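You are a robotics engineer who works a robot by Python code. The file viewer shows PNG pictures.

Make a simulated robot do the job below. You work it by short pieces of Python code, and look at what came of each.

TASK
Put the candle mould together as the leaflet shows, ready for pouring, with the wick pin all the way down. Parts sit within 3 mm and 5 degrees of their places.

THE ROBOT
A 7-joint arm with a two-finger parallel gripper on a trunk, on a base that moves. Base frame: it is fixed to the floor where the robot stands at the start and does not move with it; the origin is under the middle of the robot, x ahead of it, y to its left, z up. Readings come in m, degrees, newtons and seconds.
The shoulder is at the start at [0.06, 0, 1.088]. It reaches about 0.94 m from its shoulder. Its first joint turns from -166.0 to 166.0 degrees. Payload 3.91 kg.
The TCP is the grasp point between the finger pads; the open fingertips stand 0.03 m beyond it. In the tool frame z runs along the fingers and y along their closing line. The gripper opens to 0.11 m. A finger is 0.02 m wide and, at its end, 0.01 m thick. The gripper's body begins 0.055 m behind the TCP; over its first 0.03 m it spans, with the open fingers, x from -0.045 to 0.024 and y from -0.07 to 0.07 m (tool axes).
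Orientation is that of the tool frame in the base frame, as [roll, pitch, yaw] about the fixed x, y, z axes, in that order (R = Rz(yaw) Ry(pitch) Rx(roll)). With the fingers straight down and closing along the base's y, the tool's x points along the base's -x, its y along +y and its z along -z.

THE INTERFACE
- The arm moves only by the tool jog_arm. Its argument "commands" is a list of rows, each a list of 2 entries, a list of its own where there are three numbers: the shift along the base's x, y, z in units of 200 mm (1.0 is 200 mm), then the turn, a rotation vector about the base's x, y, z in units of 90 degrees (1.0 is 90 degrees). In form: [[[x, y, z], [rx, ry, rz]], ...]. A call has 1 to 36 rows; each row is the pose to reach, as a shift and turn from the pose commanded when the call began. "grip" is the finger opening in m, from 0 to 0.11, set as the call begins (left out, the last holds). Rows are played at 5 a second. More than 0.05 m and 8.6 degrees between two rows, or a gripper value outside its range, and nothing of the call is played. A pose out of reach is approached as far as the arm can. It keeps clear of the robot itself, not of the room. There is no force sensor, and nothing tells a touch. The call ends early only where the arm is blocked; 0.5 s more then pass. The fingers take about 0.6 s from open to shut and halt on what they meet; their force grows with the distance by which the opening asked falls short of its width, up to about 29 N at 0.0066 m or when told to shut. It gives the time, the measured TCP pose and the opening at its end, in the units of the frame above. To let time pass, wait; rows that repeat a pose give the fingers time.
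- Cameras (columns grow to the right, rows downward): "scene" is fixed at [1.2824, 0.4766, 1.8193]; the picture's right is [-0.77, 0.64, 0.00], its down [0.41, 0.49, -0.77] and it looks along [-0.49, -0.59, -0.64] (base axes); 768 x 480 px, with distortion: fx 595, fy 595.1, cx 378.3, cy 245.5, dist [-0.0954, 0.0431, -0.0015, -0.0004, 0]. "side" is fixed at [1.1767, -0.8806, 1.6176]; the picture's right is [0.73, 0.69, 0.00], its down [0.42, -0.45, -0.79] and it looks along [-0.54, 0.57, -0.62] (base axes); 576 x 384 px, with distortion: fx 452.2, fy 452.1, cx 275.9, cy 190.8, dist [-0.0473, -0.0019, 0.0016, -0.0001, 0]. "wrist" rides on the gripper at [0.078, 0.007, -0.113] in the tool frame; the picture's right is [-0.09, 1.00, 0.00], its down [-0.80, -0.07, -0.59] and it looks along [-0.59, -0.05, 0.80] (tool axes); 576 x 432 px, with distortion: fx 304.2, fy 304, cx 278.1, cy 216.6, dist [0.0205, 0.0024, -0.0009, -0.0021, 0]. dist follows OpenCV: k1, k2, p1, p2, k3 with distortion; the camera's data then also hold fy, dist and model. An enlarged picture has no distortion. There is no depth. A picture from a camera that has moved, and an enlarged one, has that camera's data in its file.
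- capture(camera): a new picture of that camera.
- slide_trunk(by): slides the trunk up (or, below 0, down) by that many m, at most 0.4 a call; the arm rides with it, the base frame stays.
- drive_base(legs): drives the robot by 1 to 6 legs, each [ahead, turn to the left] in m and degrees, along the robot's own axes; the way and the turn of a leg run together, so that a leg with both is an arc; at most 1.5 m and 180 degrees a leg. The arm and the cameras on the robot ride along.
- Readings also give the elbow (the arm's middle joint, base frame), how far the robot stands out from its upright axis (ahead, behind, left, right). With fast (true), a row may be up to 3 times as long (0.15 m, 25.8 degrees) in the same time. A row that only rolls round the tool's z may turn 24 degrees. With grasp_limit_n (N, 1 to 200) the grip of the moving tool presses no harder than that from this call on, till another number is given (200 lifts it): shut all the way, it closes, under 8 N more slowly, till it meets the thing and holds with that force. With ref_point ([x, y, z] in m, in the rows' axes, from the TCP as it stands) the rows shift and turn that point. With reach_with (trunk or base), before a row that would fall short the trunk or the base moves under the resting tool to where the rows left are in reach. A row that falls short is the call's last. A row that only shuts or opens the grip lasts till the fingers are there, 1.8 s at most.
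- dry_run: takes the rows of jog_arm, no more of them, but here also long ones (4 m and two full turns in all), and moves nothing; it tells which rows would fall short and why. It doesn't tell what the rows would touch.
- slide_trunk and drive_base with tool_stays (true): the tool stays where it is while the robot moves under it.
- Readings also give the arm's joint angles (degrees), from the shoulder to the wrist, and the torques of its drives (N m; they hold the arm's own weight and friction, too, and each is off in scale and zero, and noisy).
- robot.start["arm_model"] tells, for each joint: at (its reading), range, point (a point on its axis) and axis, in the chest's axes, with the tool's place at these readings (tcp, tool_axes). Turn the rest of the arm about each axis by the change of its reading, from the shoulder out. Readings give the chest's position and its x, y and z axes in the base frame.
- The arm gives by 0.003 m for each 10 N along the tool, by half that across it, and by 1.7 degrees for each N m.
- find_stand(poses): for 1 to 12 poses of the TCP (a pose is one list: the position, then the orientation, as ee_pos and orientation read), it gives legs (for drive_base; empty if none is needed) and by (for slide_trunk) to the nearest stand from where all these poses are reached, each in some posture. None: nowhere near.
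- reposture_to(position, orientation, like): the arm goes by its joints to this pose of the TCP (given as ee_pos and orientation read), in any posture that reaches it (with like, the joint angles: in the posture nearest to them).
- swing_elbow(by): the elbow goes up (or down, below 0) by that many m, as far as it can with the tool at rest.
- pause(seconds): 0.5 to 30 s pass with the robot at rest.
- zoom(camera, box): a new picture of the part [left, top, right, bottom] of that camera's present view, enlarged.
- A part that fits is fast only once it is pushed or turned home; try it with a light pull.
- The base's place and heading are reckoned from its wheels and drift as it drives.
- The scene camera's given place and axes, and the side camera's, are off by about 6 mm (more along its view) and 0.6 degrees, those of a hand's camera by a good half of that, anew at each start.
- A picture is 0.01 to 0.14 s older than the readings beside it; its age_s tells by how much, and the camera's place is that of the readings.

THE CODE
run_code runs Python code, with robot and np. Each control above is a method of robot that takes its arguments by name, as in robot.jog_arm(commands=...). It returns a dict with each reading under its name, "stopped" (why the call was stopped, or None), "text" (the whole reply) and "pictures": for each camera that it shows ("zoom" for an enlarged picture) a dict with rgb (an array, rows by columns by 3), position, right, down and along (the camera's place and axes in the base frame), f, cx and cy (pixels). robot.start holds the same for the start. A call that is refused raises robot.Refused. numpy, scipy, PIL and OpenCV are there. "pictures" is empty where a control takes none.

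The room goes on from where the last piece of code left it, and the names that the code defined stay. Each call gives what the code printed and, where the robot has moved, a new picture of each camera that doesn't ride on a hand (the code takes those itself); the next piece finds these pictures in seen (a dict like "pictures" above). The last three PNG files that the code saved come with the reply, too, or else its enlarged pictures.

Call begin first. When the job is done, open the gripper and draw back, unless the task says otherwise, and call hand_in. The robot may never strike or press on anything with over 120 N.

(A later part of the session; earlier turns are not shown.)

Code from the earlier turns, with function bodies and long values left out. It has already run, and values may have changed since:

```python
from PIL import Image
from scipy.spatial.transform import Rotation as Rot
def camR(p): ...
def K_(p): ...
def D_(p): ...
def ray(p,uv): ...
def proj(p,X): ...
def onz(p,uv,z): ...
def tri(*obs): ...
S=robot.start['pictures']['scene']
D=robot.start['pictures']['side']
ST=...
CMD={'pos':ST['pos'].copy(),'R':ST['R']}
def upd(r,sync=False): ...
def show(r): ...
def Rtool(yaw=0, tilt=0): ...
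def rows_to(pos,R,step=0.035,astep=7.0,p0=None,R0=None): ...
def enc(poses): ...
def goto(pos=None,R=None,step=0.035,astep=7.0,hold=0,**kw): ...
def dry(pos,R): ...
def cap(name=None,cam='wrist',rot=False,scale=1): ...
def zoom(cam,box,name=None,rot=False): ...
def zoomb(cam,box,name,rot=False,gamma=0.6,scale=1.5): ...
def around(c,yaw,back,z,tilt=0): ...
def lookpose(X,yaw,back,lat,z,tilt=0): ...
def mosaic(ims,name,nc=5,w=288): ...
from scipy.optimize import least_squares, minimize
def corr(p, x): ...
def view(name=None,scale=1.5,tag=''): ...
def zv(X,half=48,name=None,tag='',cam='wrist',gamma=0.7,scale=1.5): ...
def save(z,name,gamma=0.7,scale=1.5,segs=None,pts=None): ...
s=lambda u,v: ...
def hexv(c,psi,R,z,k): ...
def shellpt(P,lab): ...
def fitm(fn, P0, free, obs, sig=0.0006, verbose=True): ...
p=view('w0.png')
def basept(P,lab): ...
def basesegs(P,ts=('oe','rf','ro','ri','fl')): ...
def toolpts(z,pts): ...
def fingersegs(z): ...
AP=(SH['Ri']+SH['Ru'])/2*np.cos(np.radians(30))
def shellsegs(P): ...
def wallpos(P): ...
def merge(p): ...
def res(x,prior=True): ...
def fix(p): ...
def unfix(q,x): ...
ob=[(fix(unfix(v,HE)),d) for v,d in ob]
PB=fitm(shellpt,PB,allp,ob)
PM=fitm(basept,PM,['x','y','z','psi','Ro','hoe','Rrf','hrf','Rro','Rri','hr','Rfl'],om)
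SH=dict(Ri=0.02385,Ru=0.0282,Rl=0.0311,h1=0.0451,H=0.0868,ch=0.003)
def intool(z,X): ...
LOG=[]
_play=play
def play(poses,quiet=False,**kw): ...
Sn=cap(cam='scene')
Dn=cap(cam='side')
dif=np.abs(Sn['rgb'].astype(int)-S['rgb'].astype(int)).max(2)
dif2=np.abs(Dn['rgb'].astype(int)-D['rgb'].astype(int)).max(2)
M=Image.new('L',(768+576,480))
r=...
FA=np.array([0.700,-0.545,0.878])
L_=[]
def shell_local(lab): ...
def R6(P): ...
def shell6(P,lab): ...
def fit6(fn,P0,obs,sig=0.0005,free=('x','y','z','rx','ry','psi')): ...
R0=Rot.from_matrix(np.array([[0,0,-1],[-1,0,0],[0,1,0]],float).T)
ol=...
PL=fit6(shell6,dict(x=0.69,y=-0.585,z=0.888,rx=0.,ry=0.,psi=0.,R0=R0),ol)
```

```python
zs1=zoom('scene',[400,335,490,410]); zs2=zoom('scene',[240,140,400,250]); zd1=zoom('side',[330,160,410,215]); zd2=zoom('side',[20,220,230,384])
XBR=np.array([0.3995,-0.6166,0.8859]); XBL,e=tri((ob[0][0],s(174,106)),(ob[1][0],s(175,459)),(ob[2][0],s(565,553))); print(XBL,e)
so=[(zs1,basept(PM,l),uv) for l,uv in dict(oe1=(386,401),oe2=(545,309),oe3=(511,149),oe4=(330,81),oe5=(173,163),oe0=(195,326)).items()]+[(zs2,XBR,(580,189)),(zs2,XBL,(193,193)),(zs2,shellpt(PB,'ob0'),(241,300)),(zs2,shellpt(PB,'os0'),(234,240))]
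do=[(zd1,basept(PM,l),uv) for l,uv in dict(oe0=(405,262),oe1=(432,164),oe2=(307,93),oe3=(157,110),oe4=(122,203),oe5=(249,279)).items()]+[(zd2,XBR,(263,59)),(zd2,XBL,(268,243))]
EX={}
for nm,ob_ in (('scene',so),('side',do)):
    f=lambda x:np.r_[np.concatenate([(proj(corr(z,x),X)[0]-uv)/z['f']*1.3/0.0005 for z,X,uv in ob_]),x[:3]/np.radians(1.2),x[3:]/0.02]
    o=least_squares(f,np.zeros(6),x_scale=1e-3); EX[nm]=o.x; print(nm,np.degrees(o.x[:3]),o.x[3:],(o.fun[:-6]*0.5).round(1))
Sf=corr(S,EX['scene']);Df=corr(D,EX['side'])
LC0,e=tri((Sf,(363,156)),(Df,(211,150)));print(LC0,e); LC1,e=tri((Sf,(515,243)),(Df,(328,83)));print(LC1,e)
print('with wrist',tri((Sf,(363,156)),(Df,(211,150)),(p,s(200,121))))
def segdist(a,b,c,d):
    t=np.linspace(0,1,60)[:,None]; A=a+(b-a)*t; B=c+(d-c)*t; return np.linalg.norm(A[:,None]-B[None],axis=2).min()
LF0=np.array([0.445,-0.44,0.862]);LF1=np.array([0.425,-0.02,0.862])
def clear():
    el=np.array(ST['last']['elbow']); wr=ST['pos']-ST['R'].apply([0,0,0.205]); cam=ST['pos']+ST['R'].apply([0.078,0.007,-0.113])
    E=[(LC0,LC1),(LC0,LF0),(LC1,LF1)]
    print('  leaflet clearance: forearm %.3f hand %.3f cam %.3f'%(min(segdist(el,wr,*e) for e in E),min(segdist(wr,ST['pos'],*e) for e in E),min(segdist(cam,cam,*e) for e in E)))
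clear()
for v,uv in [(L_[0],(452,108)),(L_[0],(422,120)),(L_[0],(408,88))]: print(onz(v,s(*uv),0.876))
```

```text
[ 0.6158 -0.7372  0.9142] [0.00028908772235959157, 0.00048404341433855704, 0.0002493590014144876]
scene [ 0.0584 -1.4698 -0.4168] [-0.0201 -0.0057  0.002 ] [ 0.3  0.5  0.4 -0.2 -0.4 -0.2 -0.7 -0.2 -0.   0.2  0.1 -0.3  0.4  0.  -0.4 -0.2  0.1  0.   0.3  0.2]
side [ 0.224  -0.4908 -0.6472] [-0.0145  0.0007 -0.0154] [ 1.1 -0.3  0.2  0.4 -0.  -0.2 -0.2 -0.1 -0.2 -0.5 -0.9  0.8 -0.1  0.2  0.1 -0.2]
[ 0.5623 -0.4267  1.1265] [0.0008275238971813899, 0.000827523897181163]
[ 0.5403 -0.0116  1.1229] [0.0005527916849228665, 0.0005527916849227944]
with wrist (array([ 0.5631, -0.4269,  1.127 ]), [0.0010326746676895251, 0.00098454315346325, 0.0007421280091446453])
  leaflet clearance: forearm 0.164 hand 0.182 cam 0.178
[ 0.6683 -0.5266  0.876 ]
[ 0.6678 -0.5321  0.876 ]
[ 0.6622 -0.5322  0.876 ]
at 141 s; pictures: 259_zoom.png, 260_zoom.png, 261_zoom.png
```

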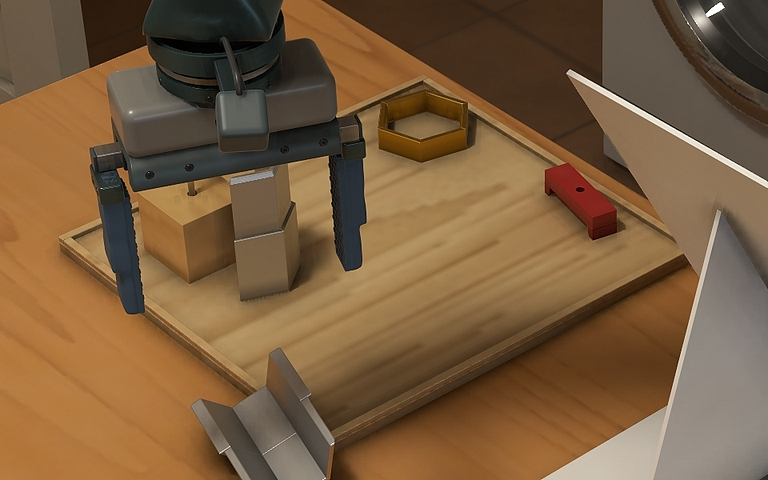

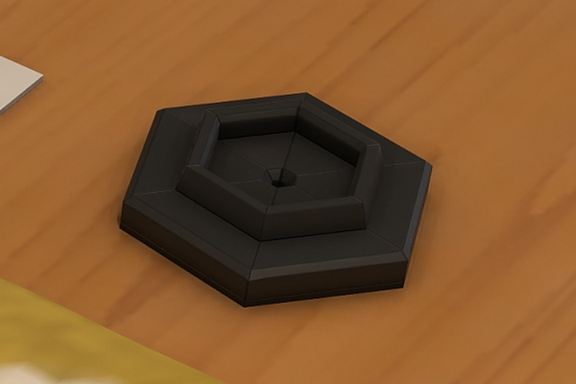

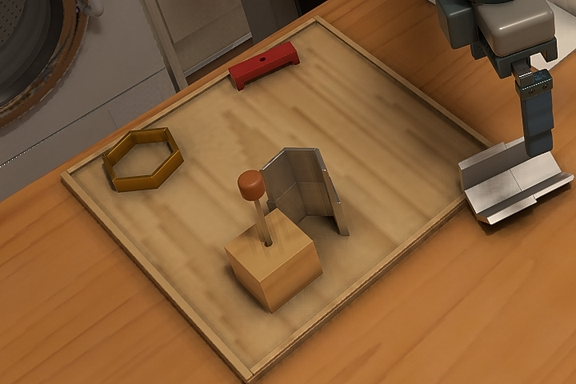

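```python
def wallgrasp(P6,k,beta,a_t,w_t,sx):
    # wall between vertex k and k+1; w points to the free edge
    ang=np.radians(-60+60*k); n=np.array([np.cos(ang),np.sin(ang),0]); w=np.array([-np.sin(ang),np.cos(ang),0])*(1 if k==2 else -1); a=np.array([0,0,1.])
    b=np.radians(beta); z=-(np.cos(b)*w+np.sin(b)*a); x=sx*(np.sin(b)*w-np.cos(b)*a); y=np.cross(z,x)
    tip=AP*n+w_t*w+a_t*a; R=R6(P6); o=np.array([P6['x'],P6['y'],P6['z']])
    return o+R.apply(tip-0.03*z),R*Rot.from_matrix(np.array([x,y,z]).T)
def shellsegs6(P):
    out=[]
    for t in ('it','oc','os','ob','ib'): out+=[(shell6(P,t+str(k)),shell6(P,t+str(k+1))) for k in range(3)]
    for k in (0,3): out+=[(shell6(P,'it%d'%k),shell6(P,'ib%d'%k)),(shell6(P,'os%d'%k),shell6(P,'ob%d'%k))]
    return out
for sx in (1,-1):
    T,R=wallgrasp(PL,2,-10,0.068,-0.003,sx); print(sx,T,R.as_matrix(),R.as_euler('xyz',degrees=True)); dry(T,R)
    c=T+R.apply([[x,y,0.03] for x in(-.01,.01) for y in(-.019,-.009,.009,.019)]); print(c)
```

```text
1 [ 0.6752 -0.516   0.9154] [[-0.1811 -0.9726  0.146 ]
 [-0.9792  0.1921  0.0649]
 [-0.0912 -0.1312 -0.9872]] [-172.4305    5.2298 -100.4806]
would fall short: row 1 (row 1: joint 7 at its end (1 is at the shoulder); short by 0.024 m and 37.0 degrees; another posture of the arm reaches the last pose; with reach_with the robot looks for a place from which the rows are in reach)
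[[ 0.6999 -0.5079  0.8892]
 [ 0.6901 -0.506   0.8879]
 [ 0.6726 -0.5025  0.8855]
 [ 0.6629 -0.5006  0.8842]
 [ 0.6962 -0.5275  0.8874]
 [ 0.6865 -0.5256  0.8861]
 [ 0.669  -0.5221  0.8837]
 [ 0.6593 -0.5202  0.8824]]
-1 [ 0.6752 -0.516   0.9154] [[ 0.1811  0.9726  0.146 ]
 [ 0.9792 -0.1921  0.0649]
 [ 0.0912  0.1312 -0.9872]] [172.4305  -5.2298  79.5194]
every row is in reach
[[ 0.6593 -0.5202  0.8824]
 [ 0.669  -0.5221  0.8837]
 [ 0.6865 -0.5256  0.8861]
 [ 0.6962 -0.5275  0.8874]
 [ 0.6629 -0.5006  0.8842]
 [ 0.6726 -0.5025  0.8855]
 [ 0.6901 -0.506   0.8879]
 [ 0.6999 -0.5079  0.8892]]
at 141 s; pictures: scene, side
```

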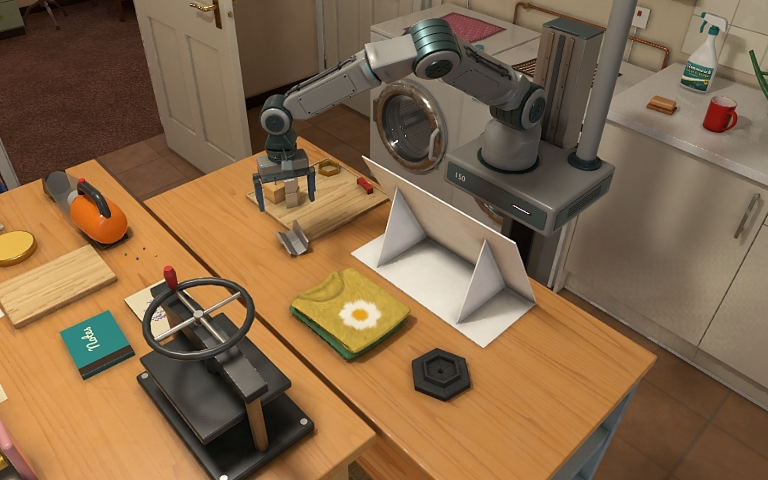

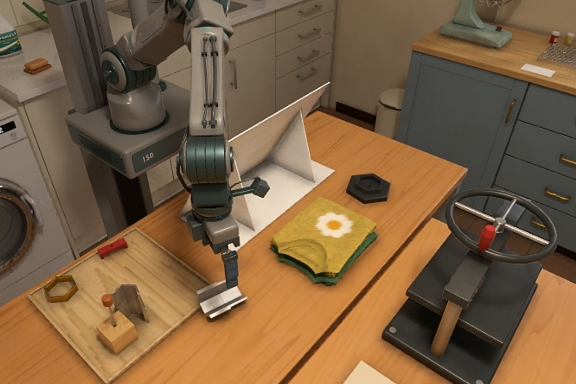

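```python
T,R=wallgrasp(PL,2,-10,0.068,-0.003,-1)
goto(T-R.apply([0,0,0.07]),R,grip=0.02,step=0.015,astep=4); clear()
goto(T-R.apply([0,0,0.025]),R,step=0.012,hold=2); clear()
g=zv(shell6(PL,'os3'),120); save(g,'a0.png',segs=shellsegs6(PL)+fingersegs(g)); print(intool(g,T))
```

```text
t 142.8 pos [0.6649, -0.5205, 0.9829] ori [172.4, -4.8, 79.4] open 0.0206 stop None 
  q [1.1, 45.1, -32.4, 98.2, 44.0, 43.4, 46.2] tau [-0.65, -19.87, -3.67, -5.58, 0.05, 0.08, 0.14] elbow [0.4284, -0.3472, 1.4063] chest [0.0761, -0.338, 1.1596]
  leaflet clearance: forearm 0.127 hand 0.130 cam 0.113
t 144.3 pos [0.6715, -0.5175, 0.9384] ori [172.4, -4.8, 79.4] open 0.0206 stop None 
  q [3.0, 49.7, -29.2, 97.0, 46.8, 39.7, 44.4] tau [-0.57, -21.04, -2.88, -4.74, 0.22, -0.05, 0.05] elbow [0.4484, -0.3556, 1.3804] chest [0.0762, -0.338, 1.1596]
  leaflet clearance: forearm 0.100 hand 0.130 cam 0.134
[0.0005 0.0005 0.0239]
at 144 s; pictures: scene, side, a0.png
```

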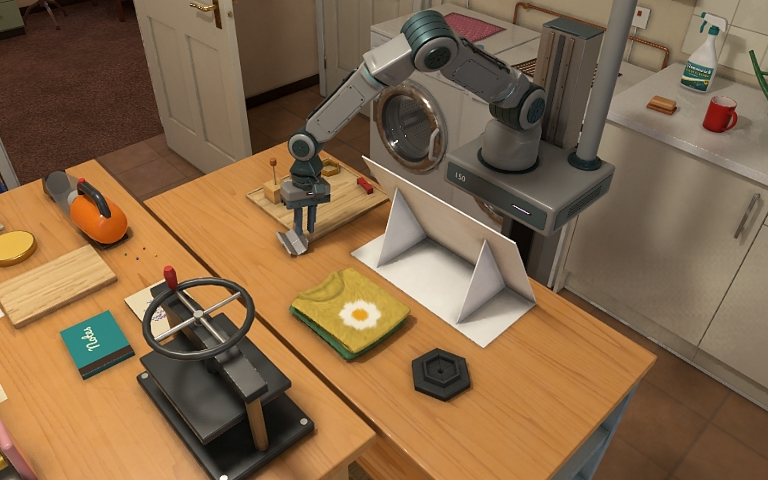

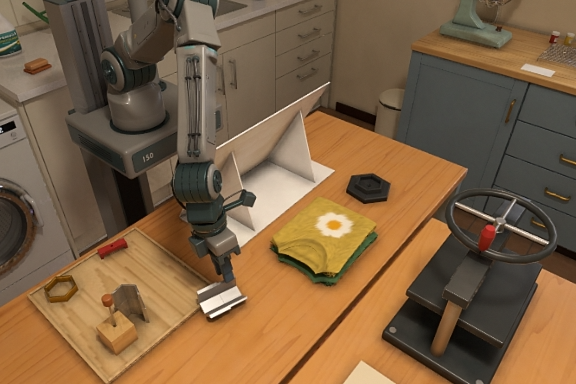

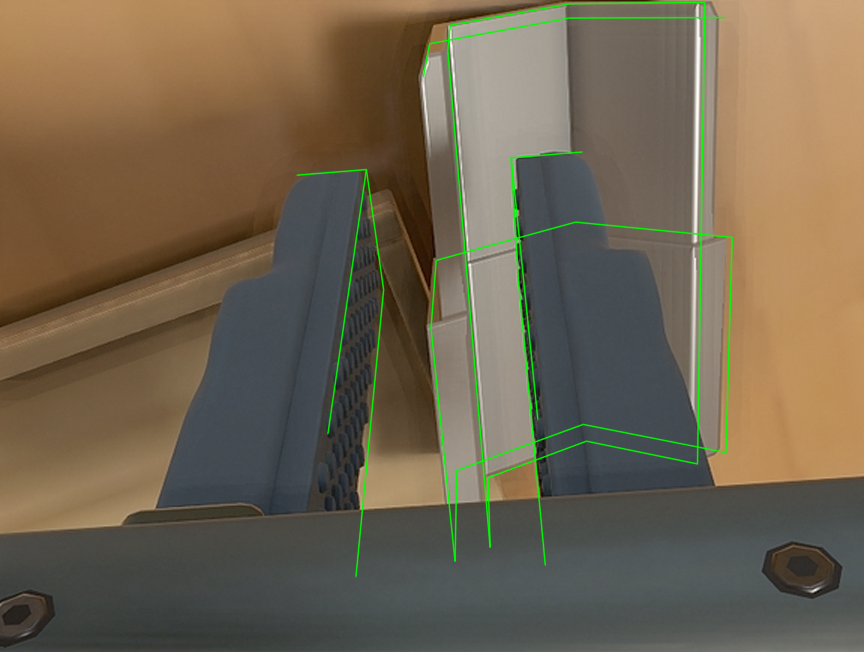

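```python
goto(CMD['pos']+R.apply([0.0005,0.0004,0.0235]),step=0.008,hold=1); clear()
goto(grip=0.010,hold=1,quiet=True)
goto(grip=0.0,hold=3,quiet=True)
BOX=[168,40,408,220]
ims=[zoom('wrist',BOX)['rgb']]
goto(CMD['pos']+[0.002,0,0.005],step=0.002,hold=1,quiet=True); ims.append(zoom('wrist',BOX)['rgb'])
for t in (1,3,6):
    r=robot.pause(seconds=t); upd(r); print(r['time_s'],r['opening']); ims.append(zoom('wrist',BOX)['rgb'])
mosaic(ims,'m.png',3,480)
```

```text
t 145.6 pos [0.6761, -0.5151, 0.9158] ori [172.4, -4.8, 79.4] open 0.0206 stop None 
  q [3.8, 52.3, -27.5, 96.0, 48.1, 37.9, 43.7] tau [-0.98, -21.67, -3.3, -4.47, 0.19, -0.07, 0.04] elbow [0.4548, -0.3589, 1.3621] chest [0.0763, -0.3379, 1.1596]
  leaflet clearance: forearm 0.086 hand 0.131 cam 0.147
  . 146.1 [0.6762, -0.5149, 0.9157] open 0.0104
  . 147.3 [0.6762, -0.515, 0.9157] open 0.0031
  . 148.4 [0.6776, -0.5157, 0.9208] open 0.0031
149.4 0.0031
152.4 0.0031
158.4 0.0031
at 158 s; pictures: scene, side, m.png
```

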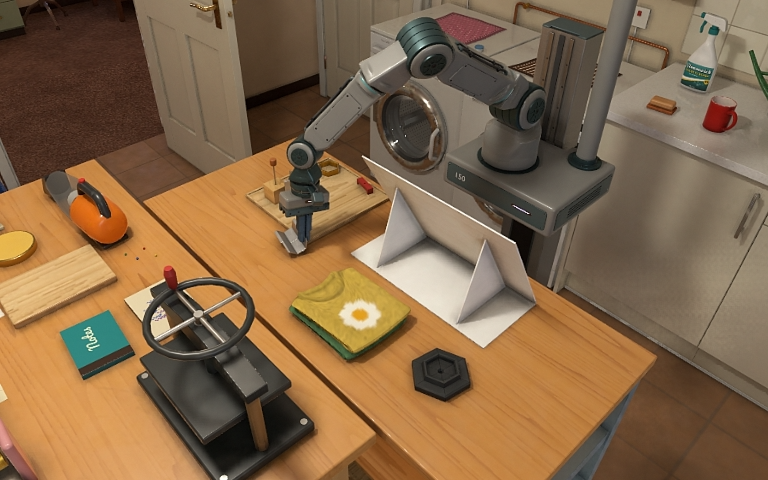

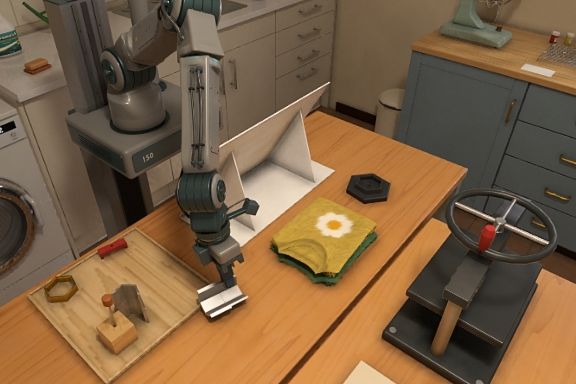

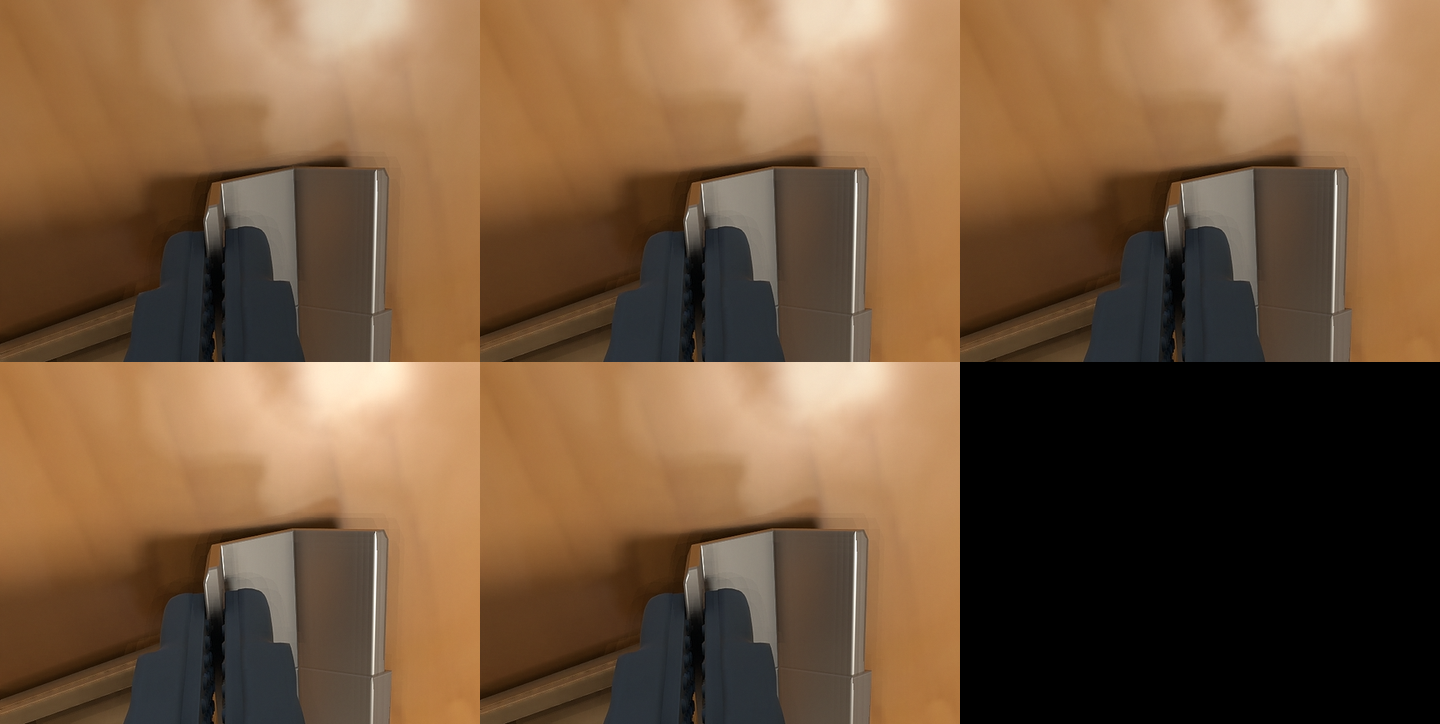

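```python
Tg,Rg=wallgrasp(PL,2,-10,0.068,-0.003,-1)
o_t=Rg.inv().apply(np.array([PL['x'],PL['y'],PL['z']])-Tg); R_t=Rg.inv()*R6(PL)   # shell in tool
def tool_for(o,Rs,o_t,R_t):
    Rt=Rs*R_t.inv(); return np.array(o)-Rt.apply(o_t),Rt
def rows_ref(pos,R,ref,step=0.01,astep=4.0,p0=None,R0=None):
    # straight line for a point ref (tool axes) that rides with the tool
    p0=CMD['pos'] if p0 is None else p0; R0=CMD['R'] if R0 is None else R0
    rs=rows_to(np.array(pos)+R.apply(ref),R,step,astep,p0+R0.apply(ref),R0)
    return [(q-Rq.apply(ref),Rq) for q,Rq in rs]
ZT=0.8627
h=np.radians(185); av=np.array([np.cos(h),np.sin(h),0]); xs=np.array([0,0,-1.]); RsF=Rot.from_matrix(np.array([xs,np.cross(av,xs),av]).T)
oF=np.array([0.785,-0.545,ZT+0.02693])
TF,RF=tool_for(oF,RsF,o_t,R_t); print(TF,RF.as_matrix())
mid=o_t+R_t.apply([0.012,0,0.043])
p1=CMD['pos']+[0.048,-0.005,0.010]
rows=rows_to(CMD['pos']+[0.006,0,0.010],CMD['R'],0.005); rows+=rows_to(p1,CMD['R'],0.008,p0=rows[-1][0])
rows2=rows_ref(TF+[0,0,0.014],RF,mid,astep=4,p0=p1)
print(len(rows),len(rows2)); print(robot.dry_run(commands=enc(rows[::3]+rows2))['text'])
labs=[t+str(k) for t in('ob','os','oc') for k in range(4)]; SL=np.array([shell_local(l) for l in labs])
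print([ (round((q+Rq.apply(o_t+R_t.apply(SL)))[:,2].min(),3),round((q+Rq.apply(o_t+R_t.apply(SL)))[:,0].min(),3)) for q,Rq in rows2[::3]])
```

```text
[ 0.7253 -0.5831  0.9014] [[-0.9735 -0.0755 -0.2159]
 [-0.1723  0.8627  0.4754]
 [ 0.1504  0.5    -0.8529]]
9 28
every row is in reach
[(np.float64(0.879), np.float64(0.712)), (np.float64(0.879), np.float64(0.717)), (np.float64(0.878), np.float64(0.709)), (np.float64(0.876), np.float64(0.703)), (np.float64(0.875), np.float64(0.698)), (np.float64(0.875), np.float64(0.695)), (np.float64(0.875), np.float64(0.694)), (np.float64(0.875), np.float64(0.696)), (np.float64(0.876), np.float64(0.699)), (np.float64(0.877), np.float64(0.699))]
at 158 s; pictures: scene, side
```

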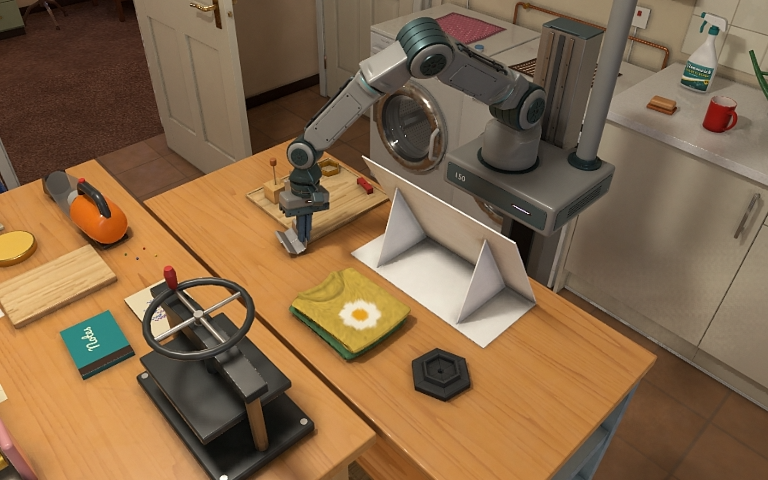

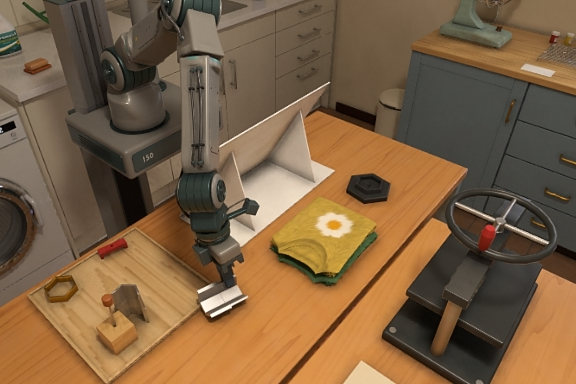

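```python
for part in (rows,rows2[:10],rows2[10:20],rows2[20:]):
    r=play(part,quiet=True); clear()
    if r['opening']<0.002 or r['stopped']: break
show(r)
g=zv(toolpts(view(),[0,0.005,0.02]),130)
PH=dict(zip('xyz',toolpts(g,o_t)),rx=0.,ry=0.,psi=0.,R0=g['Rt']*R_t)
save(g,'a0.png',segs=shellsegs6(PH)); print([shell6(PH,l)[2].round(4) for l in('ob1','ob2','os1','os2')])
```

```text
. 160.6 [0.7259, -0.5198, 0.9321] open 0.0031
  leaflet clearance: forearm 0.107 hand 0.170 cam 0.186
  . 162.9 [0.7112, -0.5428, 0.9278] open 0.0031
  leaflet clearance: forearm 0.139 hand 0.212 cam 0.148
  . 165.3 [0.7121, -0.5682, 0.922] open 0.0031
  leaflet clearance: forearm 0.156 hand 0.258 cam 0.193
  . 167.3 [0.7258, -0.5827, 0.9155] open 0.0031
  leaflet clearance: forearm 0.127 hand 0.279 cam 0.258
t 167.3 pos [0.7258, -0.5827, 0.9155] ori [149.5, -8.7, -169.8] open 0.0031 stop None 
  q [29.9, 80.9, -4.8, 30.5, 22.9, 95.0, -40.3] tau [-0.34, -27.39, 0.43, -7.19, 0.51, 0.73, 0.04] elbow [0.4726, -0.5126, 1.181] chest [0.0769, -0.3388, 1.1592]
[np.float64(0.8761), np.float64(0.8761), np.float64(0.8762), np.float64(0.8761)]
at 167 s; pictures: scene, side, a0.png
```

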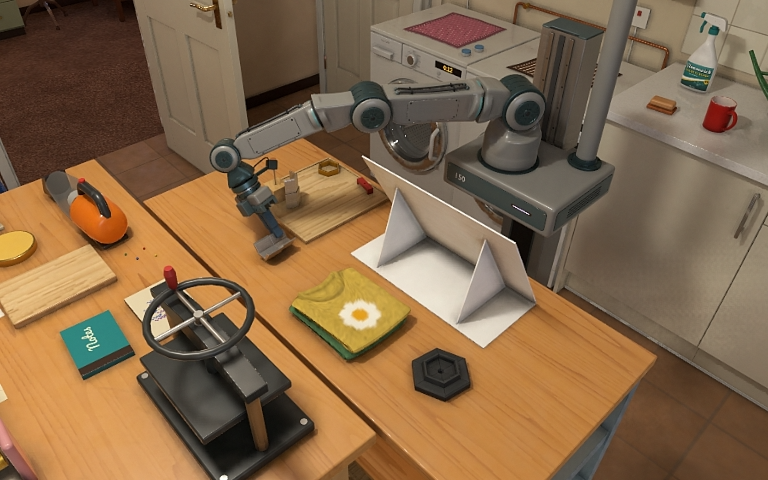

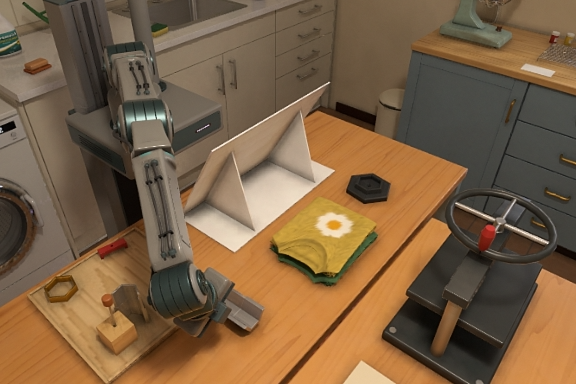

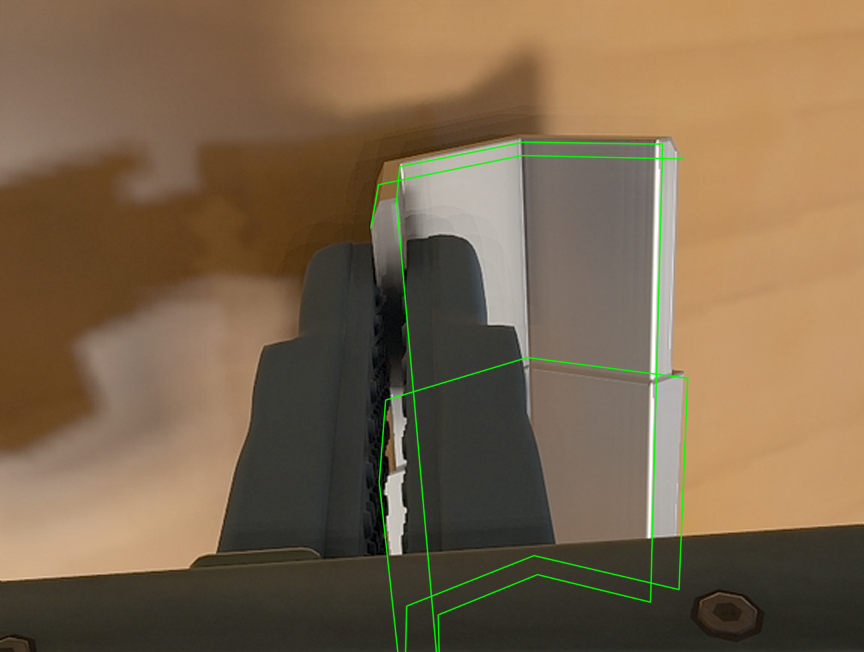

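```python
goto(CMD['pos']+[0,0,-0.0128],step=0.003,hold=2); clear()
goto(grip=0.011,hold=2,quiet=True)
goto(CMD['pos']-CMD['R'].apply([0,0,0.045]),step=0.008,quiet=True)
goto([0.70,-0.56,1.03],Rtool(-20,0),quiet=True,step=0.02,astep=5); clear()
FA=oF+av*0.043
goto(*lookpose(FA,-85,0.0,0,1.02),hold=2,grip=0.09); L2=[zv(FA,100,'a0.png')]; clear()
goto(*lookpose(FA,-175,0.0,0,1.02),hold=2); L2.append(zv(FA,100,'a1.png')); clear()
```

```text
t 168.7 pos [0.7261, -0.5831, 0.903] ori [149.3, -8.4, -169.8] open 0.0031 stop None 
  q [30.0, 82.5, -4.6, 29.2, 22.9, 94.7, -40.4] tau [-0.59, -26.91, 0.02, -6.61, 0.25, 0.52, 0.15] elbow [0.4742, -0.5141, 1.1699] chest [0.0765, -0.3386, 1.1593]
  leaflet clearance: forearm 0.124 hand 0.283 cam 0.261
  . 169.7 [0.7262, -0.5831, 0.9029] open 0.0114
  . 172.3 [0.7305, -0.5977, 0.9299] open 0.0114
  . 174.6 [0.6954, -0.5527, 1.0186] open 0.0114
  leaflet clearance: forearm 0.174 hand 0.183 cam 0.112
t 177.8 pos [0.739, -0.5393, 1.0078] ori [-179.8, 0.2, 95.0] open 0.0901 stop None 
  q [3.9, 54.6, -32.0, 71.3, 29.1, 62.0, 49.0] tau [-0.43, -22.72, -3.42, -6.05, 0.05, -0.01, 0.04] elbow [0.4658, -0.3654, 1.3523] chest [0.0763, -0.339, 1.1534]
  leaflet clearance: forearm 0.162 hand 0.210 cam 0.181
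t 181.1 pos [0.739, -0.5398, 1.008] ori [-179.8, 0.0, 5.2] open 0.0901 stop None 
  q [-3.6, 60.2, -48.8, 71.2, 45.0, 67.8, 130.6] tau [-0.65, -22.83, -5.73, -4.8, 0.04, -0.03, 0.04] elbow [0.4796, -0.3304, 1.3202] chest [0.0763, -0.339, 1.1538]
  leaflet clearance: forearm 0.148 hand 0.210 cam 0.279
at 181 s; pictures: scene, side, a0.png, a1.png
```

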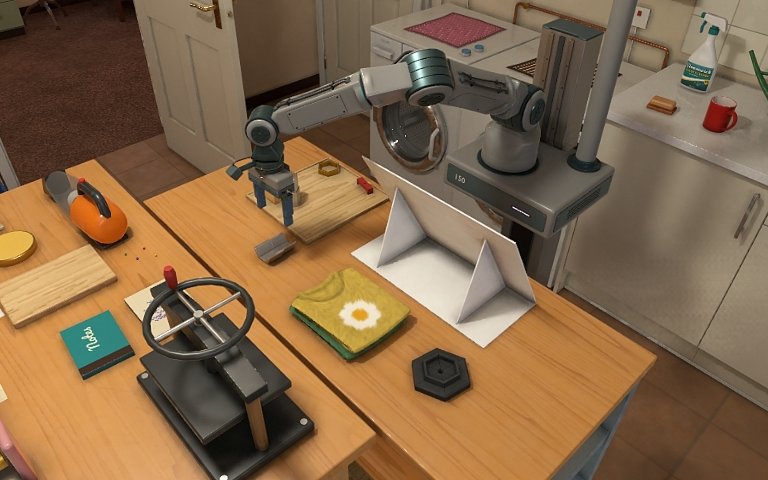

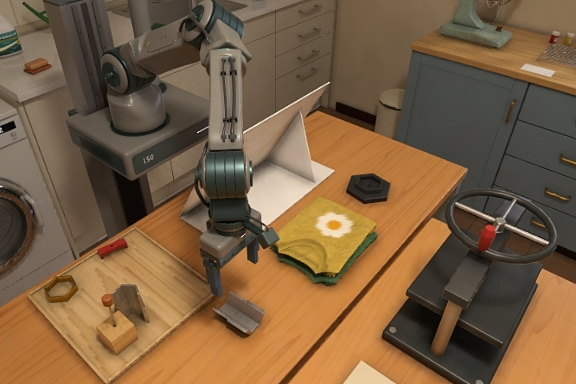

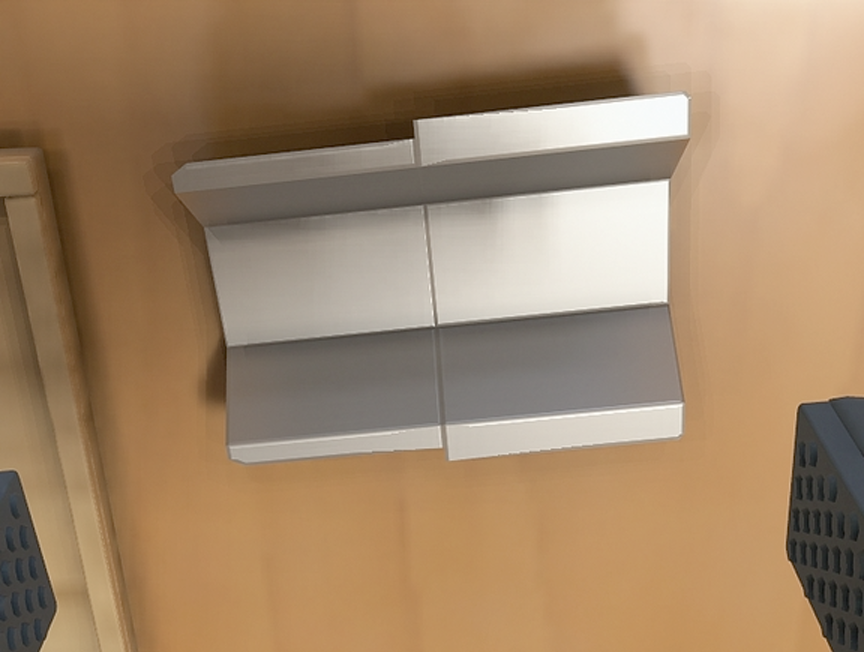

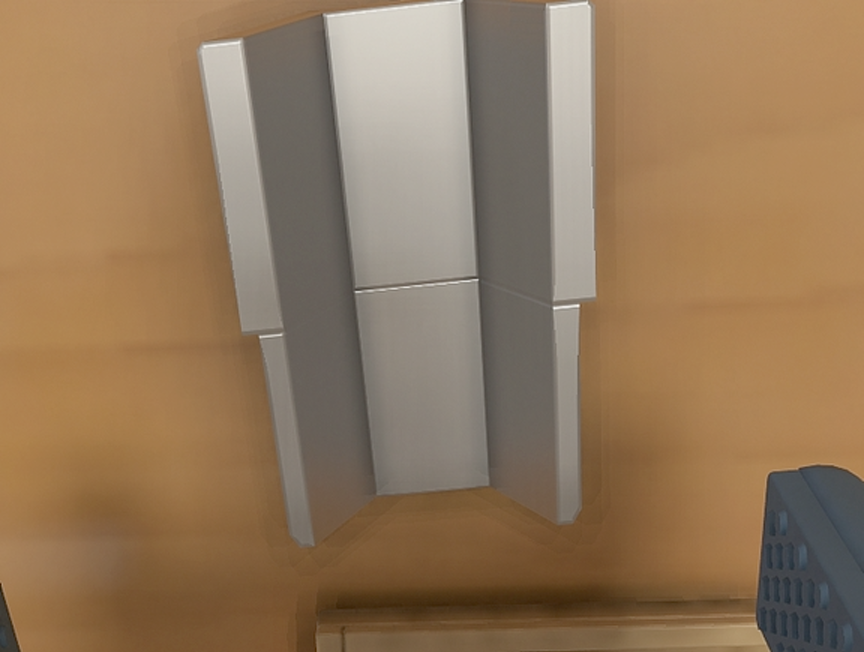

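```python
print(CMD['pos'],L2[1]['tcp'],np.degrees((L2[1]['Rt']*CMD['R'].inv()).as_rotvec()))
CMD['pos']=L2[1]['tcp']+[0,0,0.0005]
def play(poses,quiet=False,**kw):
    for i in range(0,len(poses),36):
        ch=poses[i:i+36]
        r=robot.jog_arm(commands=enc(ch),**kw); upd(r)
        CMD['pos']=np.array(ch[-1][0]);CMD['R']=ch[-1][1]
        LOG.append((r['time_s'],r['ee_pos'],r['opening'],r['joint torques'],r['text']))
        dev=np.linalg.norm(ST['pos']-CMD['pos']); ad=np.degrees((ST['R']*CMD['R'].inv()).magnitude())
        if r['stopped'] or 'short' in r['text'] or dev>0.005 or ad>1.5:
            print('PROBLEM dev',round(dev,4),round(ad,1),'\n',r['text']); 
            if r['stopped'] or 'short' in r['text']: upd(r,True)
            raise RuntimeError('move problem')
    if quiet: print('  .',r['time_s'],r['ee_pos'],'open',r['opening'],'q',r['joint angles'])
    else: show(r)
    return r
ol2=[(L2[0],dict(ob0=(689,92),ib0=(689,135),ib1=(669,179),ib2=(668,304),ib3=(684,403),ob3=(683,438),os0=(414,119),os3=(448,461),oc0=(186,163),it0=(174,191),it1=(204,226),it2=(227,346),it3=(229,446),oc3=(243,463))),
(L2[1],dict(ob0=(197,43),ib0=(243,38),ib1=(324,14),ib3=(547,4),os0=(241,334),os3=(596,298),it0=(314,545),it1=(376,494),it2=(490,486),it3=(559,524),oc3=(582,512),oc0=(289,534)))]
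PL2=fit6(shell6,dict(x=oF[0],y=oF[1],z=oF[2],rx=0.,ry=0.,psi=0.,R0=RsF),ol2)
def edgegrasp(P6,beta,a_t,d):
    b=np.radians(beta); xs=np.array([1.,0,0]);a=np.array([0,0,1.]); z=np.cos(b)*xs-np.sin(b)*a; x=-np.sin(b)*xs-np.cos(b)*a; y=np.cross(z,x)
    R=R6(P6); o=np.array([P6['x'],P6['y'],P6['z']]); return o+R.apply(d*xs+a_t*a-0.03*z),R*Rot.from_matrix(np.array([x,y,z]).T)
Te,Re=edgegrasp(PL2,55,0.056,0.009); print(Te,Re.as_matrix(),'wrist',Te-Re.apply([0,0,0.205]))
dry(Te-Re.apply([0,0,0.06]),Re); dry(Te,Re)
```

```text
[ 0.7422 -0.5487  1.02  ] [ 0.7388 -0.5401  1.0077] [ 0.2493 -0.044   0.1434]
  mean [2.9 1.7] rms 1.04 max 2.1
  mean [-1.7  2.7] rms 1.11 max 3.6
pos [ 0.7877 -0.5411  0.889 ] axes(cols)
 [[-0.0086  0.0984 -0.9951]
 [ 0.0005 -0.9951 -0.0984]
 [-1.     -0.0013  0.0085]]
[ 0.7076 -0.549   0.8979] [[ 0.5778  0.0984  0.8102]
 [ 0.056  -0.9951  0.0809]
 [ 0.8143 -0.0013 -0.5805]] wrist [ 0.5415 -0.5656  1.0169]
every row is in reach
every row is in reach
at 181 s; pictures: scene, side
```

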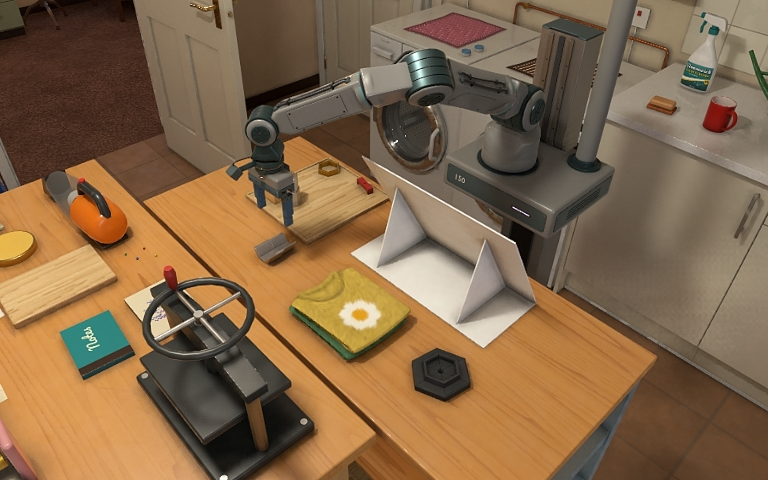

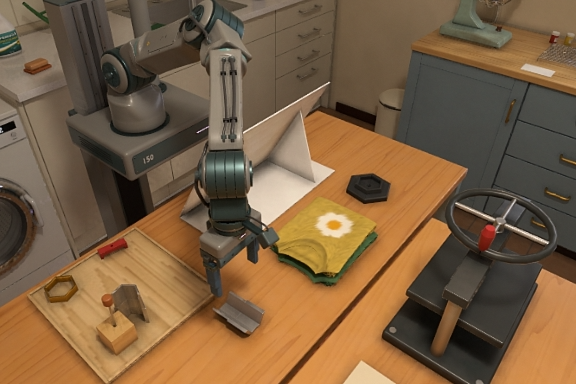

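```python
rows=rows_to(Te-Re.apply([0,0,0.015])+[0,0,0.05],Re,0.012,4); print(len(rows))
for i in range(0,len(rows),5):
    r=play(rows[i:i+5],quiet=True,grip=0.08); clear()
show(r)
g=zv(shell6(PL2,'os3')/2+shell6(PL2,'os0')/2,140); save(g,'a0.png',segs=shellsegs6(PL2)); print(g['tcp'],CMD['pos'])
```

```text
14
  . 182.5 [0.7227, -0.5456, 0.989] open 0.0803 q [-1.9, 50.6, -40.9, 92.3, 63.3, 43.8, 107.7]
  leaflet clearance: forearm 0.131 hand 0.163 cam 0.232
  . 183.9 [0.7072, -0.548, 0.9703] open 0.0803 q [10.6, 45.0, -24.8, 106.8, 102.8, 34.2, 60.7]
  leaflet clearance: forearm 0.116 hand 0.135 cam 0.188
  . 185.1 [0.6936, -0.5513, 0.9551] open 0.0803 q [13.6, 49.1, -24.0, 114.2, 130.2, 51.9, 32.8]
  leaflet clearance: forearm 0.118 hand 0.136 cam 0.166
t 185.1 pos [0.6936, -0.5513, 0.9551] ori [-179.7, -54.7, 5.2] open 0.0803 stop None 
  q [13.6, 49.1, -24.0, 114.2, 130.2, 51.9, 32.8] tau [-0.01, -19.74, -2.34, -4.03, 0.46, 0.92, 0.01] elbow [0.4382, -0.4104, 1.3734] chest [0.0763, -0.3391, 1.1532]
[ 0.6936 -0.5512  0.9546] [ 0.6954 -0.5502  0.9566]
at 185 s; pictures: scene, side, a0.png
```

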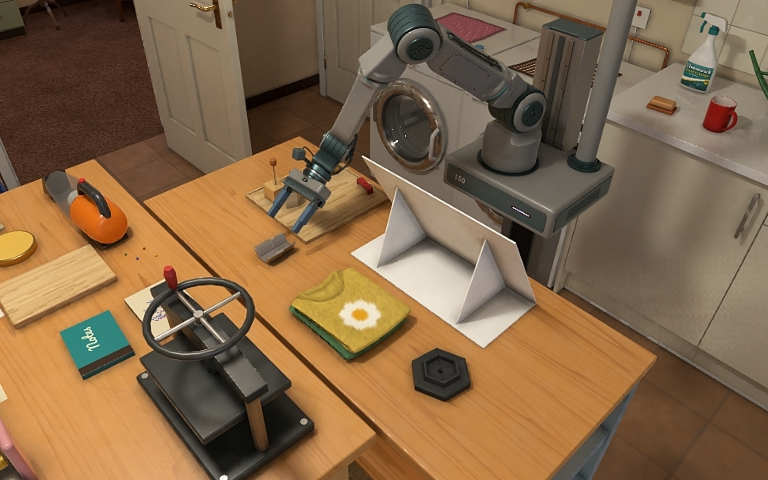

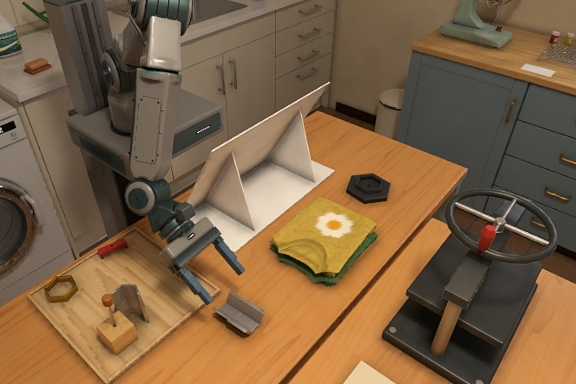

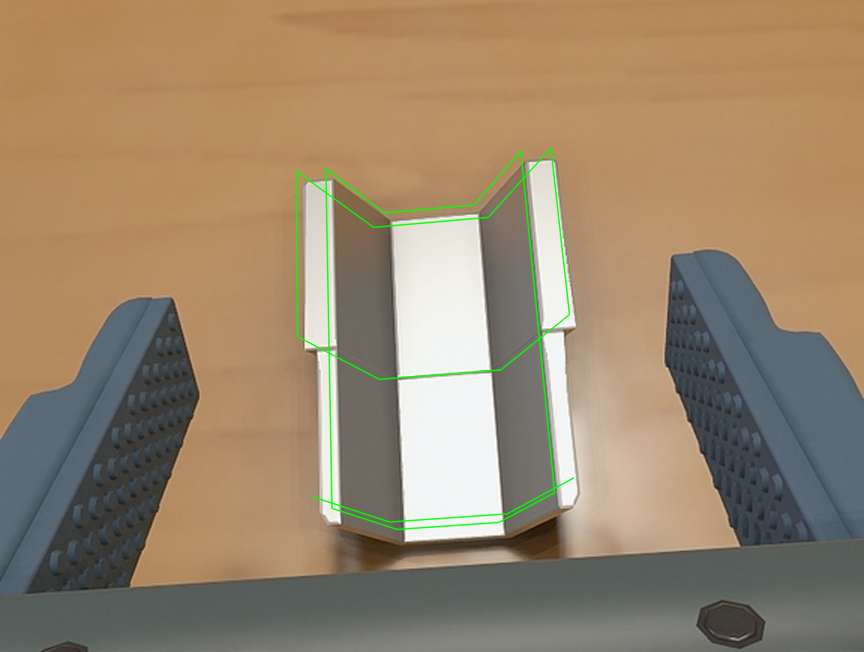

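```python
PL3=fit6(shell6,PL2,[(g,dict(ob0=(303,182),ib0=(334,179),ib1=(391,221),ib2=(481,213),ib3=(526,161),ob3=(557,159),os0=(305,351),os3=(577,329),it0=(341,525),it1=(405,542),it2=(504,535),it3=(559,511),oc3=(580,497),oc0=(320,514)))],sig=1e-6)
Te,Re=edgegrasp(PL3,55,0.056,0.009); print(Te,np.degrees((Re*g['Rt'].inv()).as_rotvec()))
dT=Te-g['tcp']; dR=Re*g['Rt'].inv(); Tc=CMD['pos']+dT; Rc=dR*CMD['R']
goto(Tc+[0,0,0.02],Rc,step=0.008,quiet=True); clear()
goto(Tc,step=0.005,hold=1); clear()
g=zv(toolpts(view(),[0,0,0.035]),140); save(g,'a0.png',segs=shellsegs6(PL3)+fingersegs(g)); print(g['tcp'])
def zx(cam,X,half,name,**kw):
    z=zv(X,half,cam=cam); z=corr(z,EX[cam]); 
    if name: save(z,name,**kw)
    return z
zx('scene',Te,60,'a1.png',scale=1);zx('side',Te,60,'a2.png',scale=1.3);
```

```text
mean [0. 0.] rms 0.55 max 1.3
pos [ 0.7848 -0.5429  0.8886] axes(cols)
 [[ 0.0286  0.0939 -0.9952]
 [-0.0036 -0.9956 -0.094 ]
 [-0.9996  0.0063 -0.0281]]
[ 0.7043 -0.5505  0.8945] [-0.3543 -1.9772 -0.1279]
  . 186.8 [0.7046, -0.5508, 0.9158] open 0.0803 q [14.3, 55.5, -22.5, 111.0, 135.6, 55.2, 28.8]
  leaflet clearance: forearm 0.103 hand 0.137 cam 0.178
t 188.1 pos [0.7054, -0.5497, 0.8962] ori [179.7, -56.3, 5.9] open 0.0803 stop None 
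  q [14.7, 58.3, -21.9, 109.7, 137.1, 56.2, 27.5] tau [-0.15, -20.95, -2.62, -3.35, 0.48, 1.02, 0.05] elbow [0.4673, -0.4234, 1.3248] chest [0.0763, -0.3391, 1.1532]
  leaflet clearance: forearm 0.097 hand 0.136 cam 0.183
[ 0.7053 -0.5502  0.896 ]
at 188 s; pictures: scene, side, a0.png, a1.png, a2.png
```

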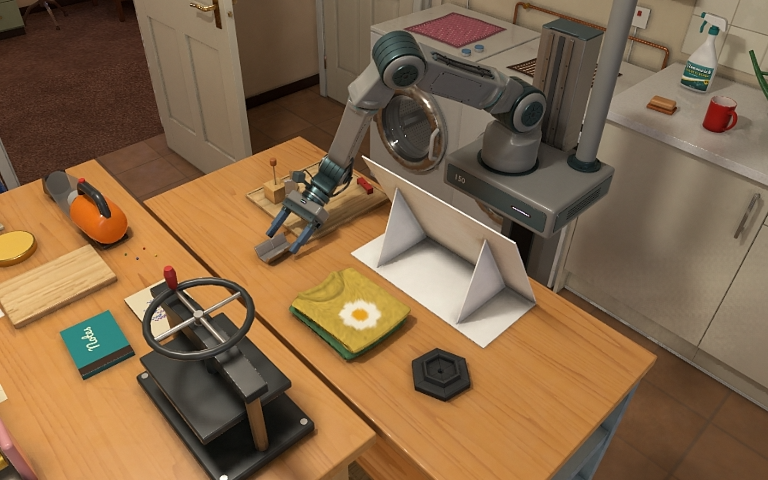

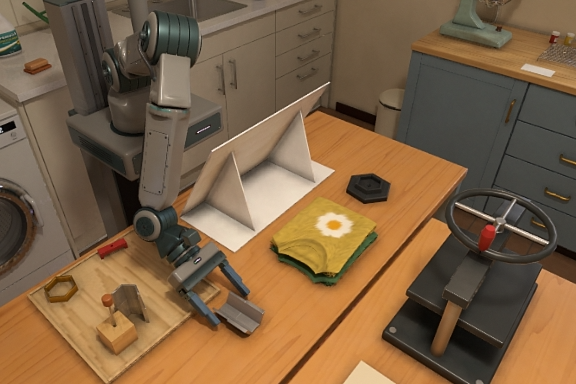

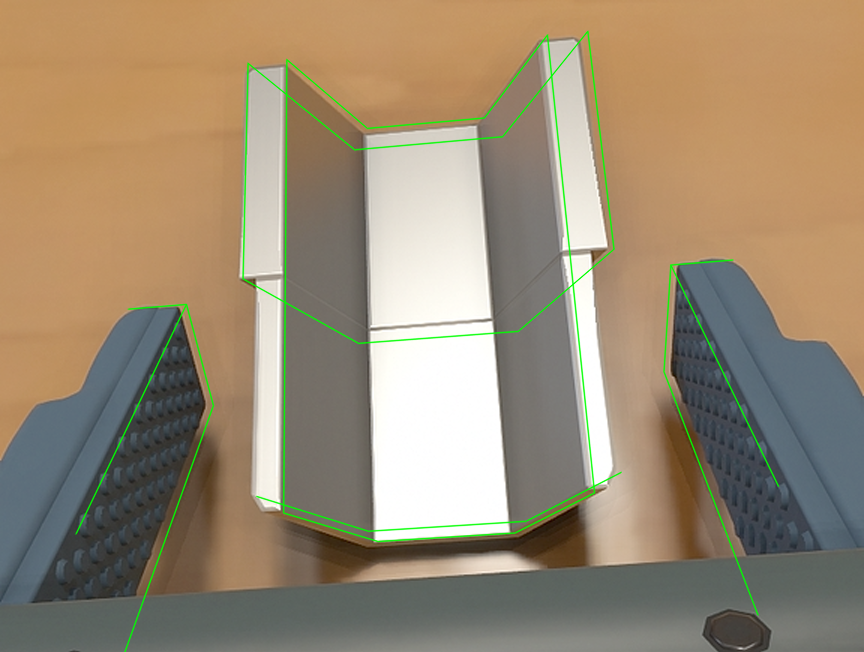

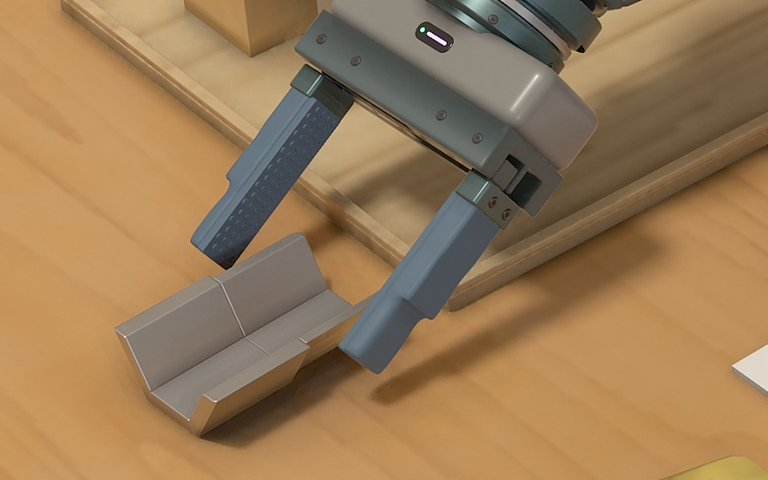

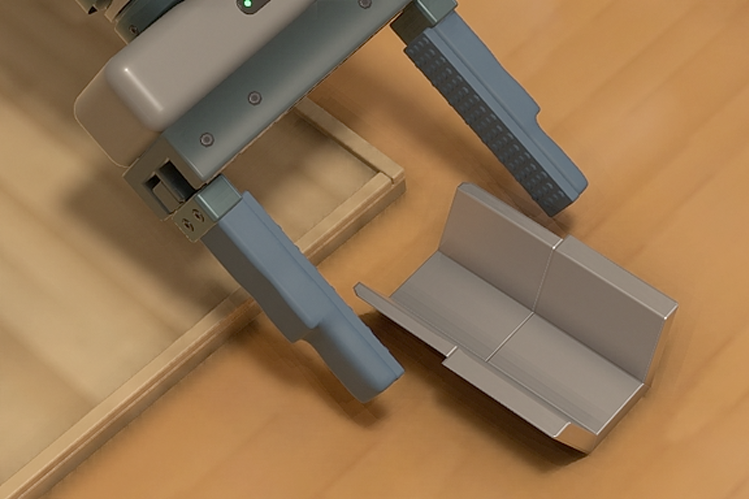

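```python
goto(CMD['pos']+[0,0.0003,0],grip=0.061,hold=2,quiet=True)
goto(grip=0.0,hold=3,quiet=True)
ims=[zoom('wrist',[140,20,420,230])['rgb']]
goto(CMD['pos']+[0,0,0.008],step=0.002,hold=1,quiet=True); ims.append(zoom('wrist',[140,20,420,230])['rgb'])
r=robot.pause(seconds=4); upd(r); print(r['opening']); ims.append(zoom('wrist',[140,20,420,230])['rgb'])
mosaic(ims,'m.png',3,480)
g=zv(toolpts(view(),[0,0,0.035]),140,'a0.png')
```

```text
. 189.1 [0.7055, -0.5497, 0.8962] open 0.0615 q [14.7, 58.3, -21.9, 109.7, 137.1, 56.2, 27.5]
  . 190.3 [0.705, -0.5493, 0.8961] open 0.0559 q [14.7, 58.3, -21.9, 109.8, 137.2, 56.3, 27.4]
  . 191.9 [0.7061, -0.5499, 0.9035] open 0.0559 q [14.6, 57.1, -22.0, 110.3, 136.5, 55.7, 28.0]
0.0559
at 196 s; pictures: scene, side, m.png, a0.png
```

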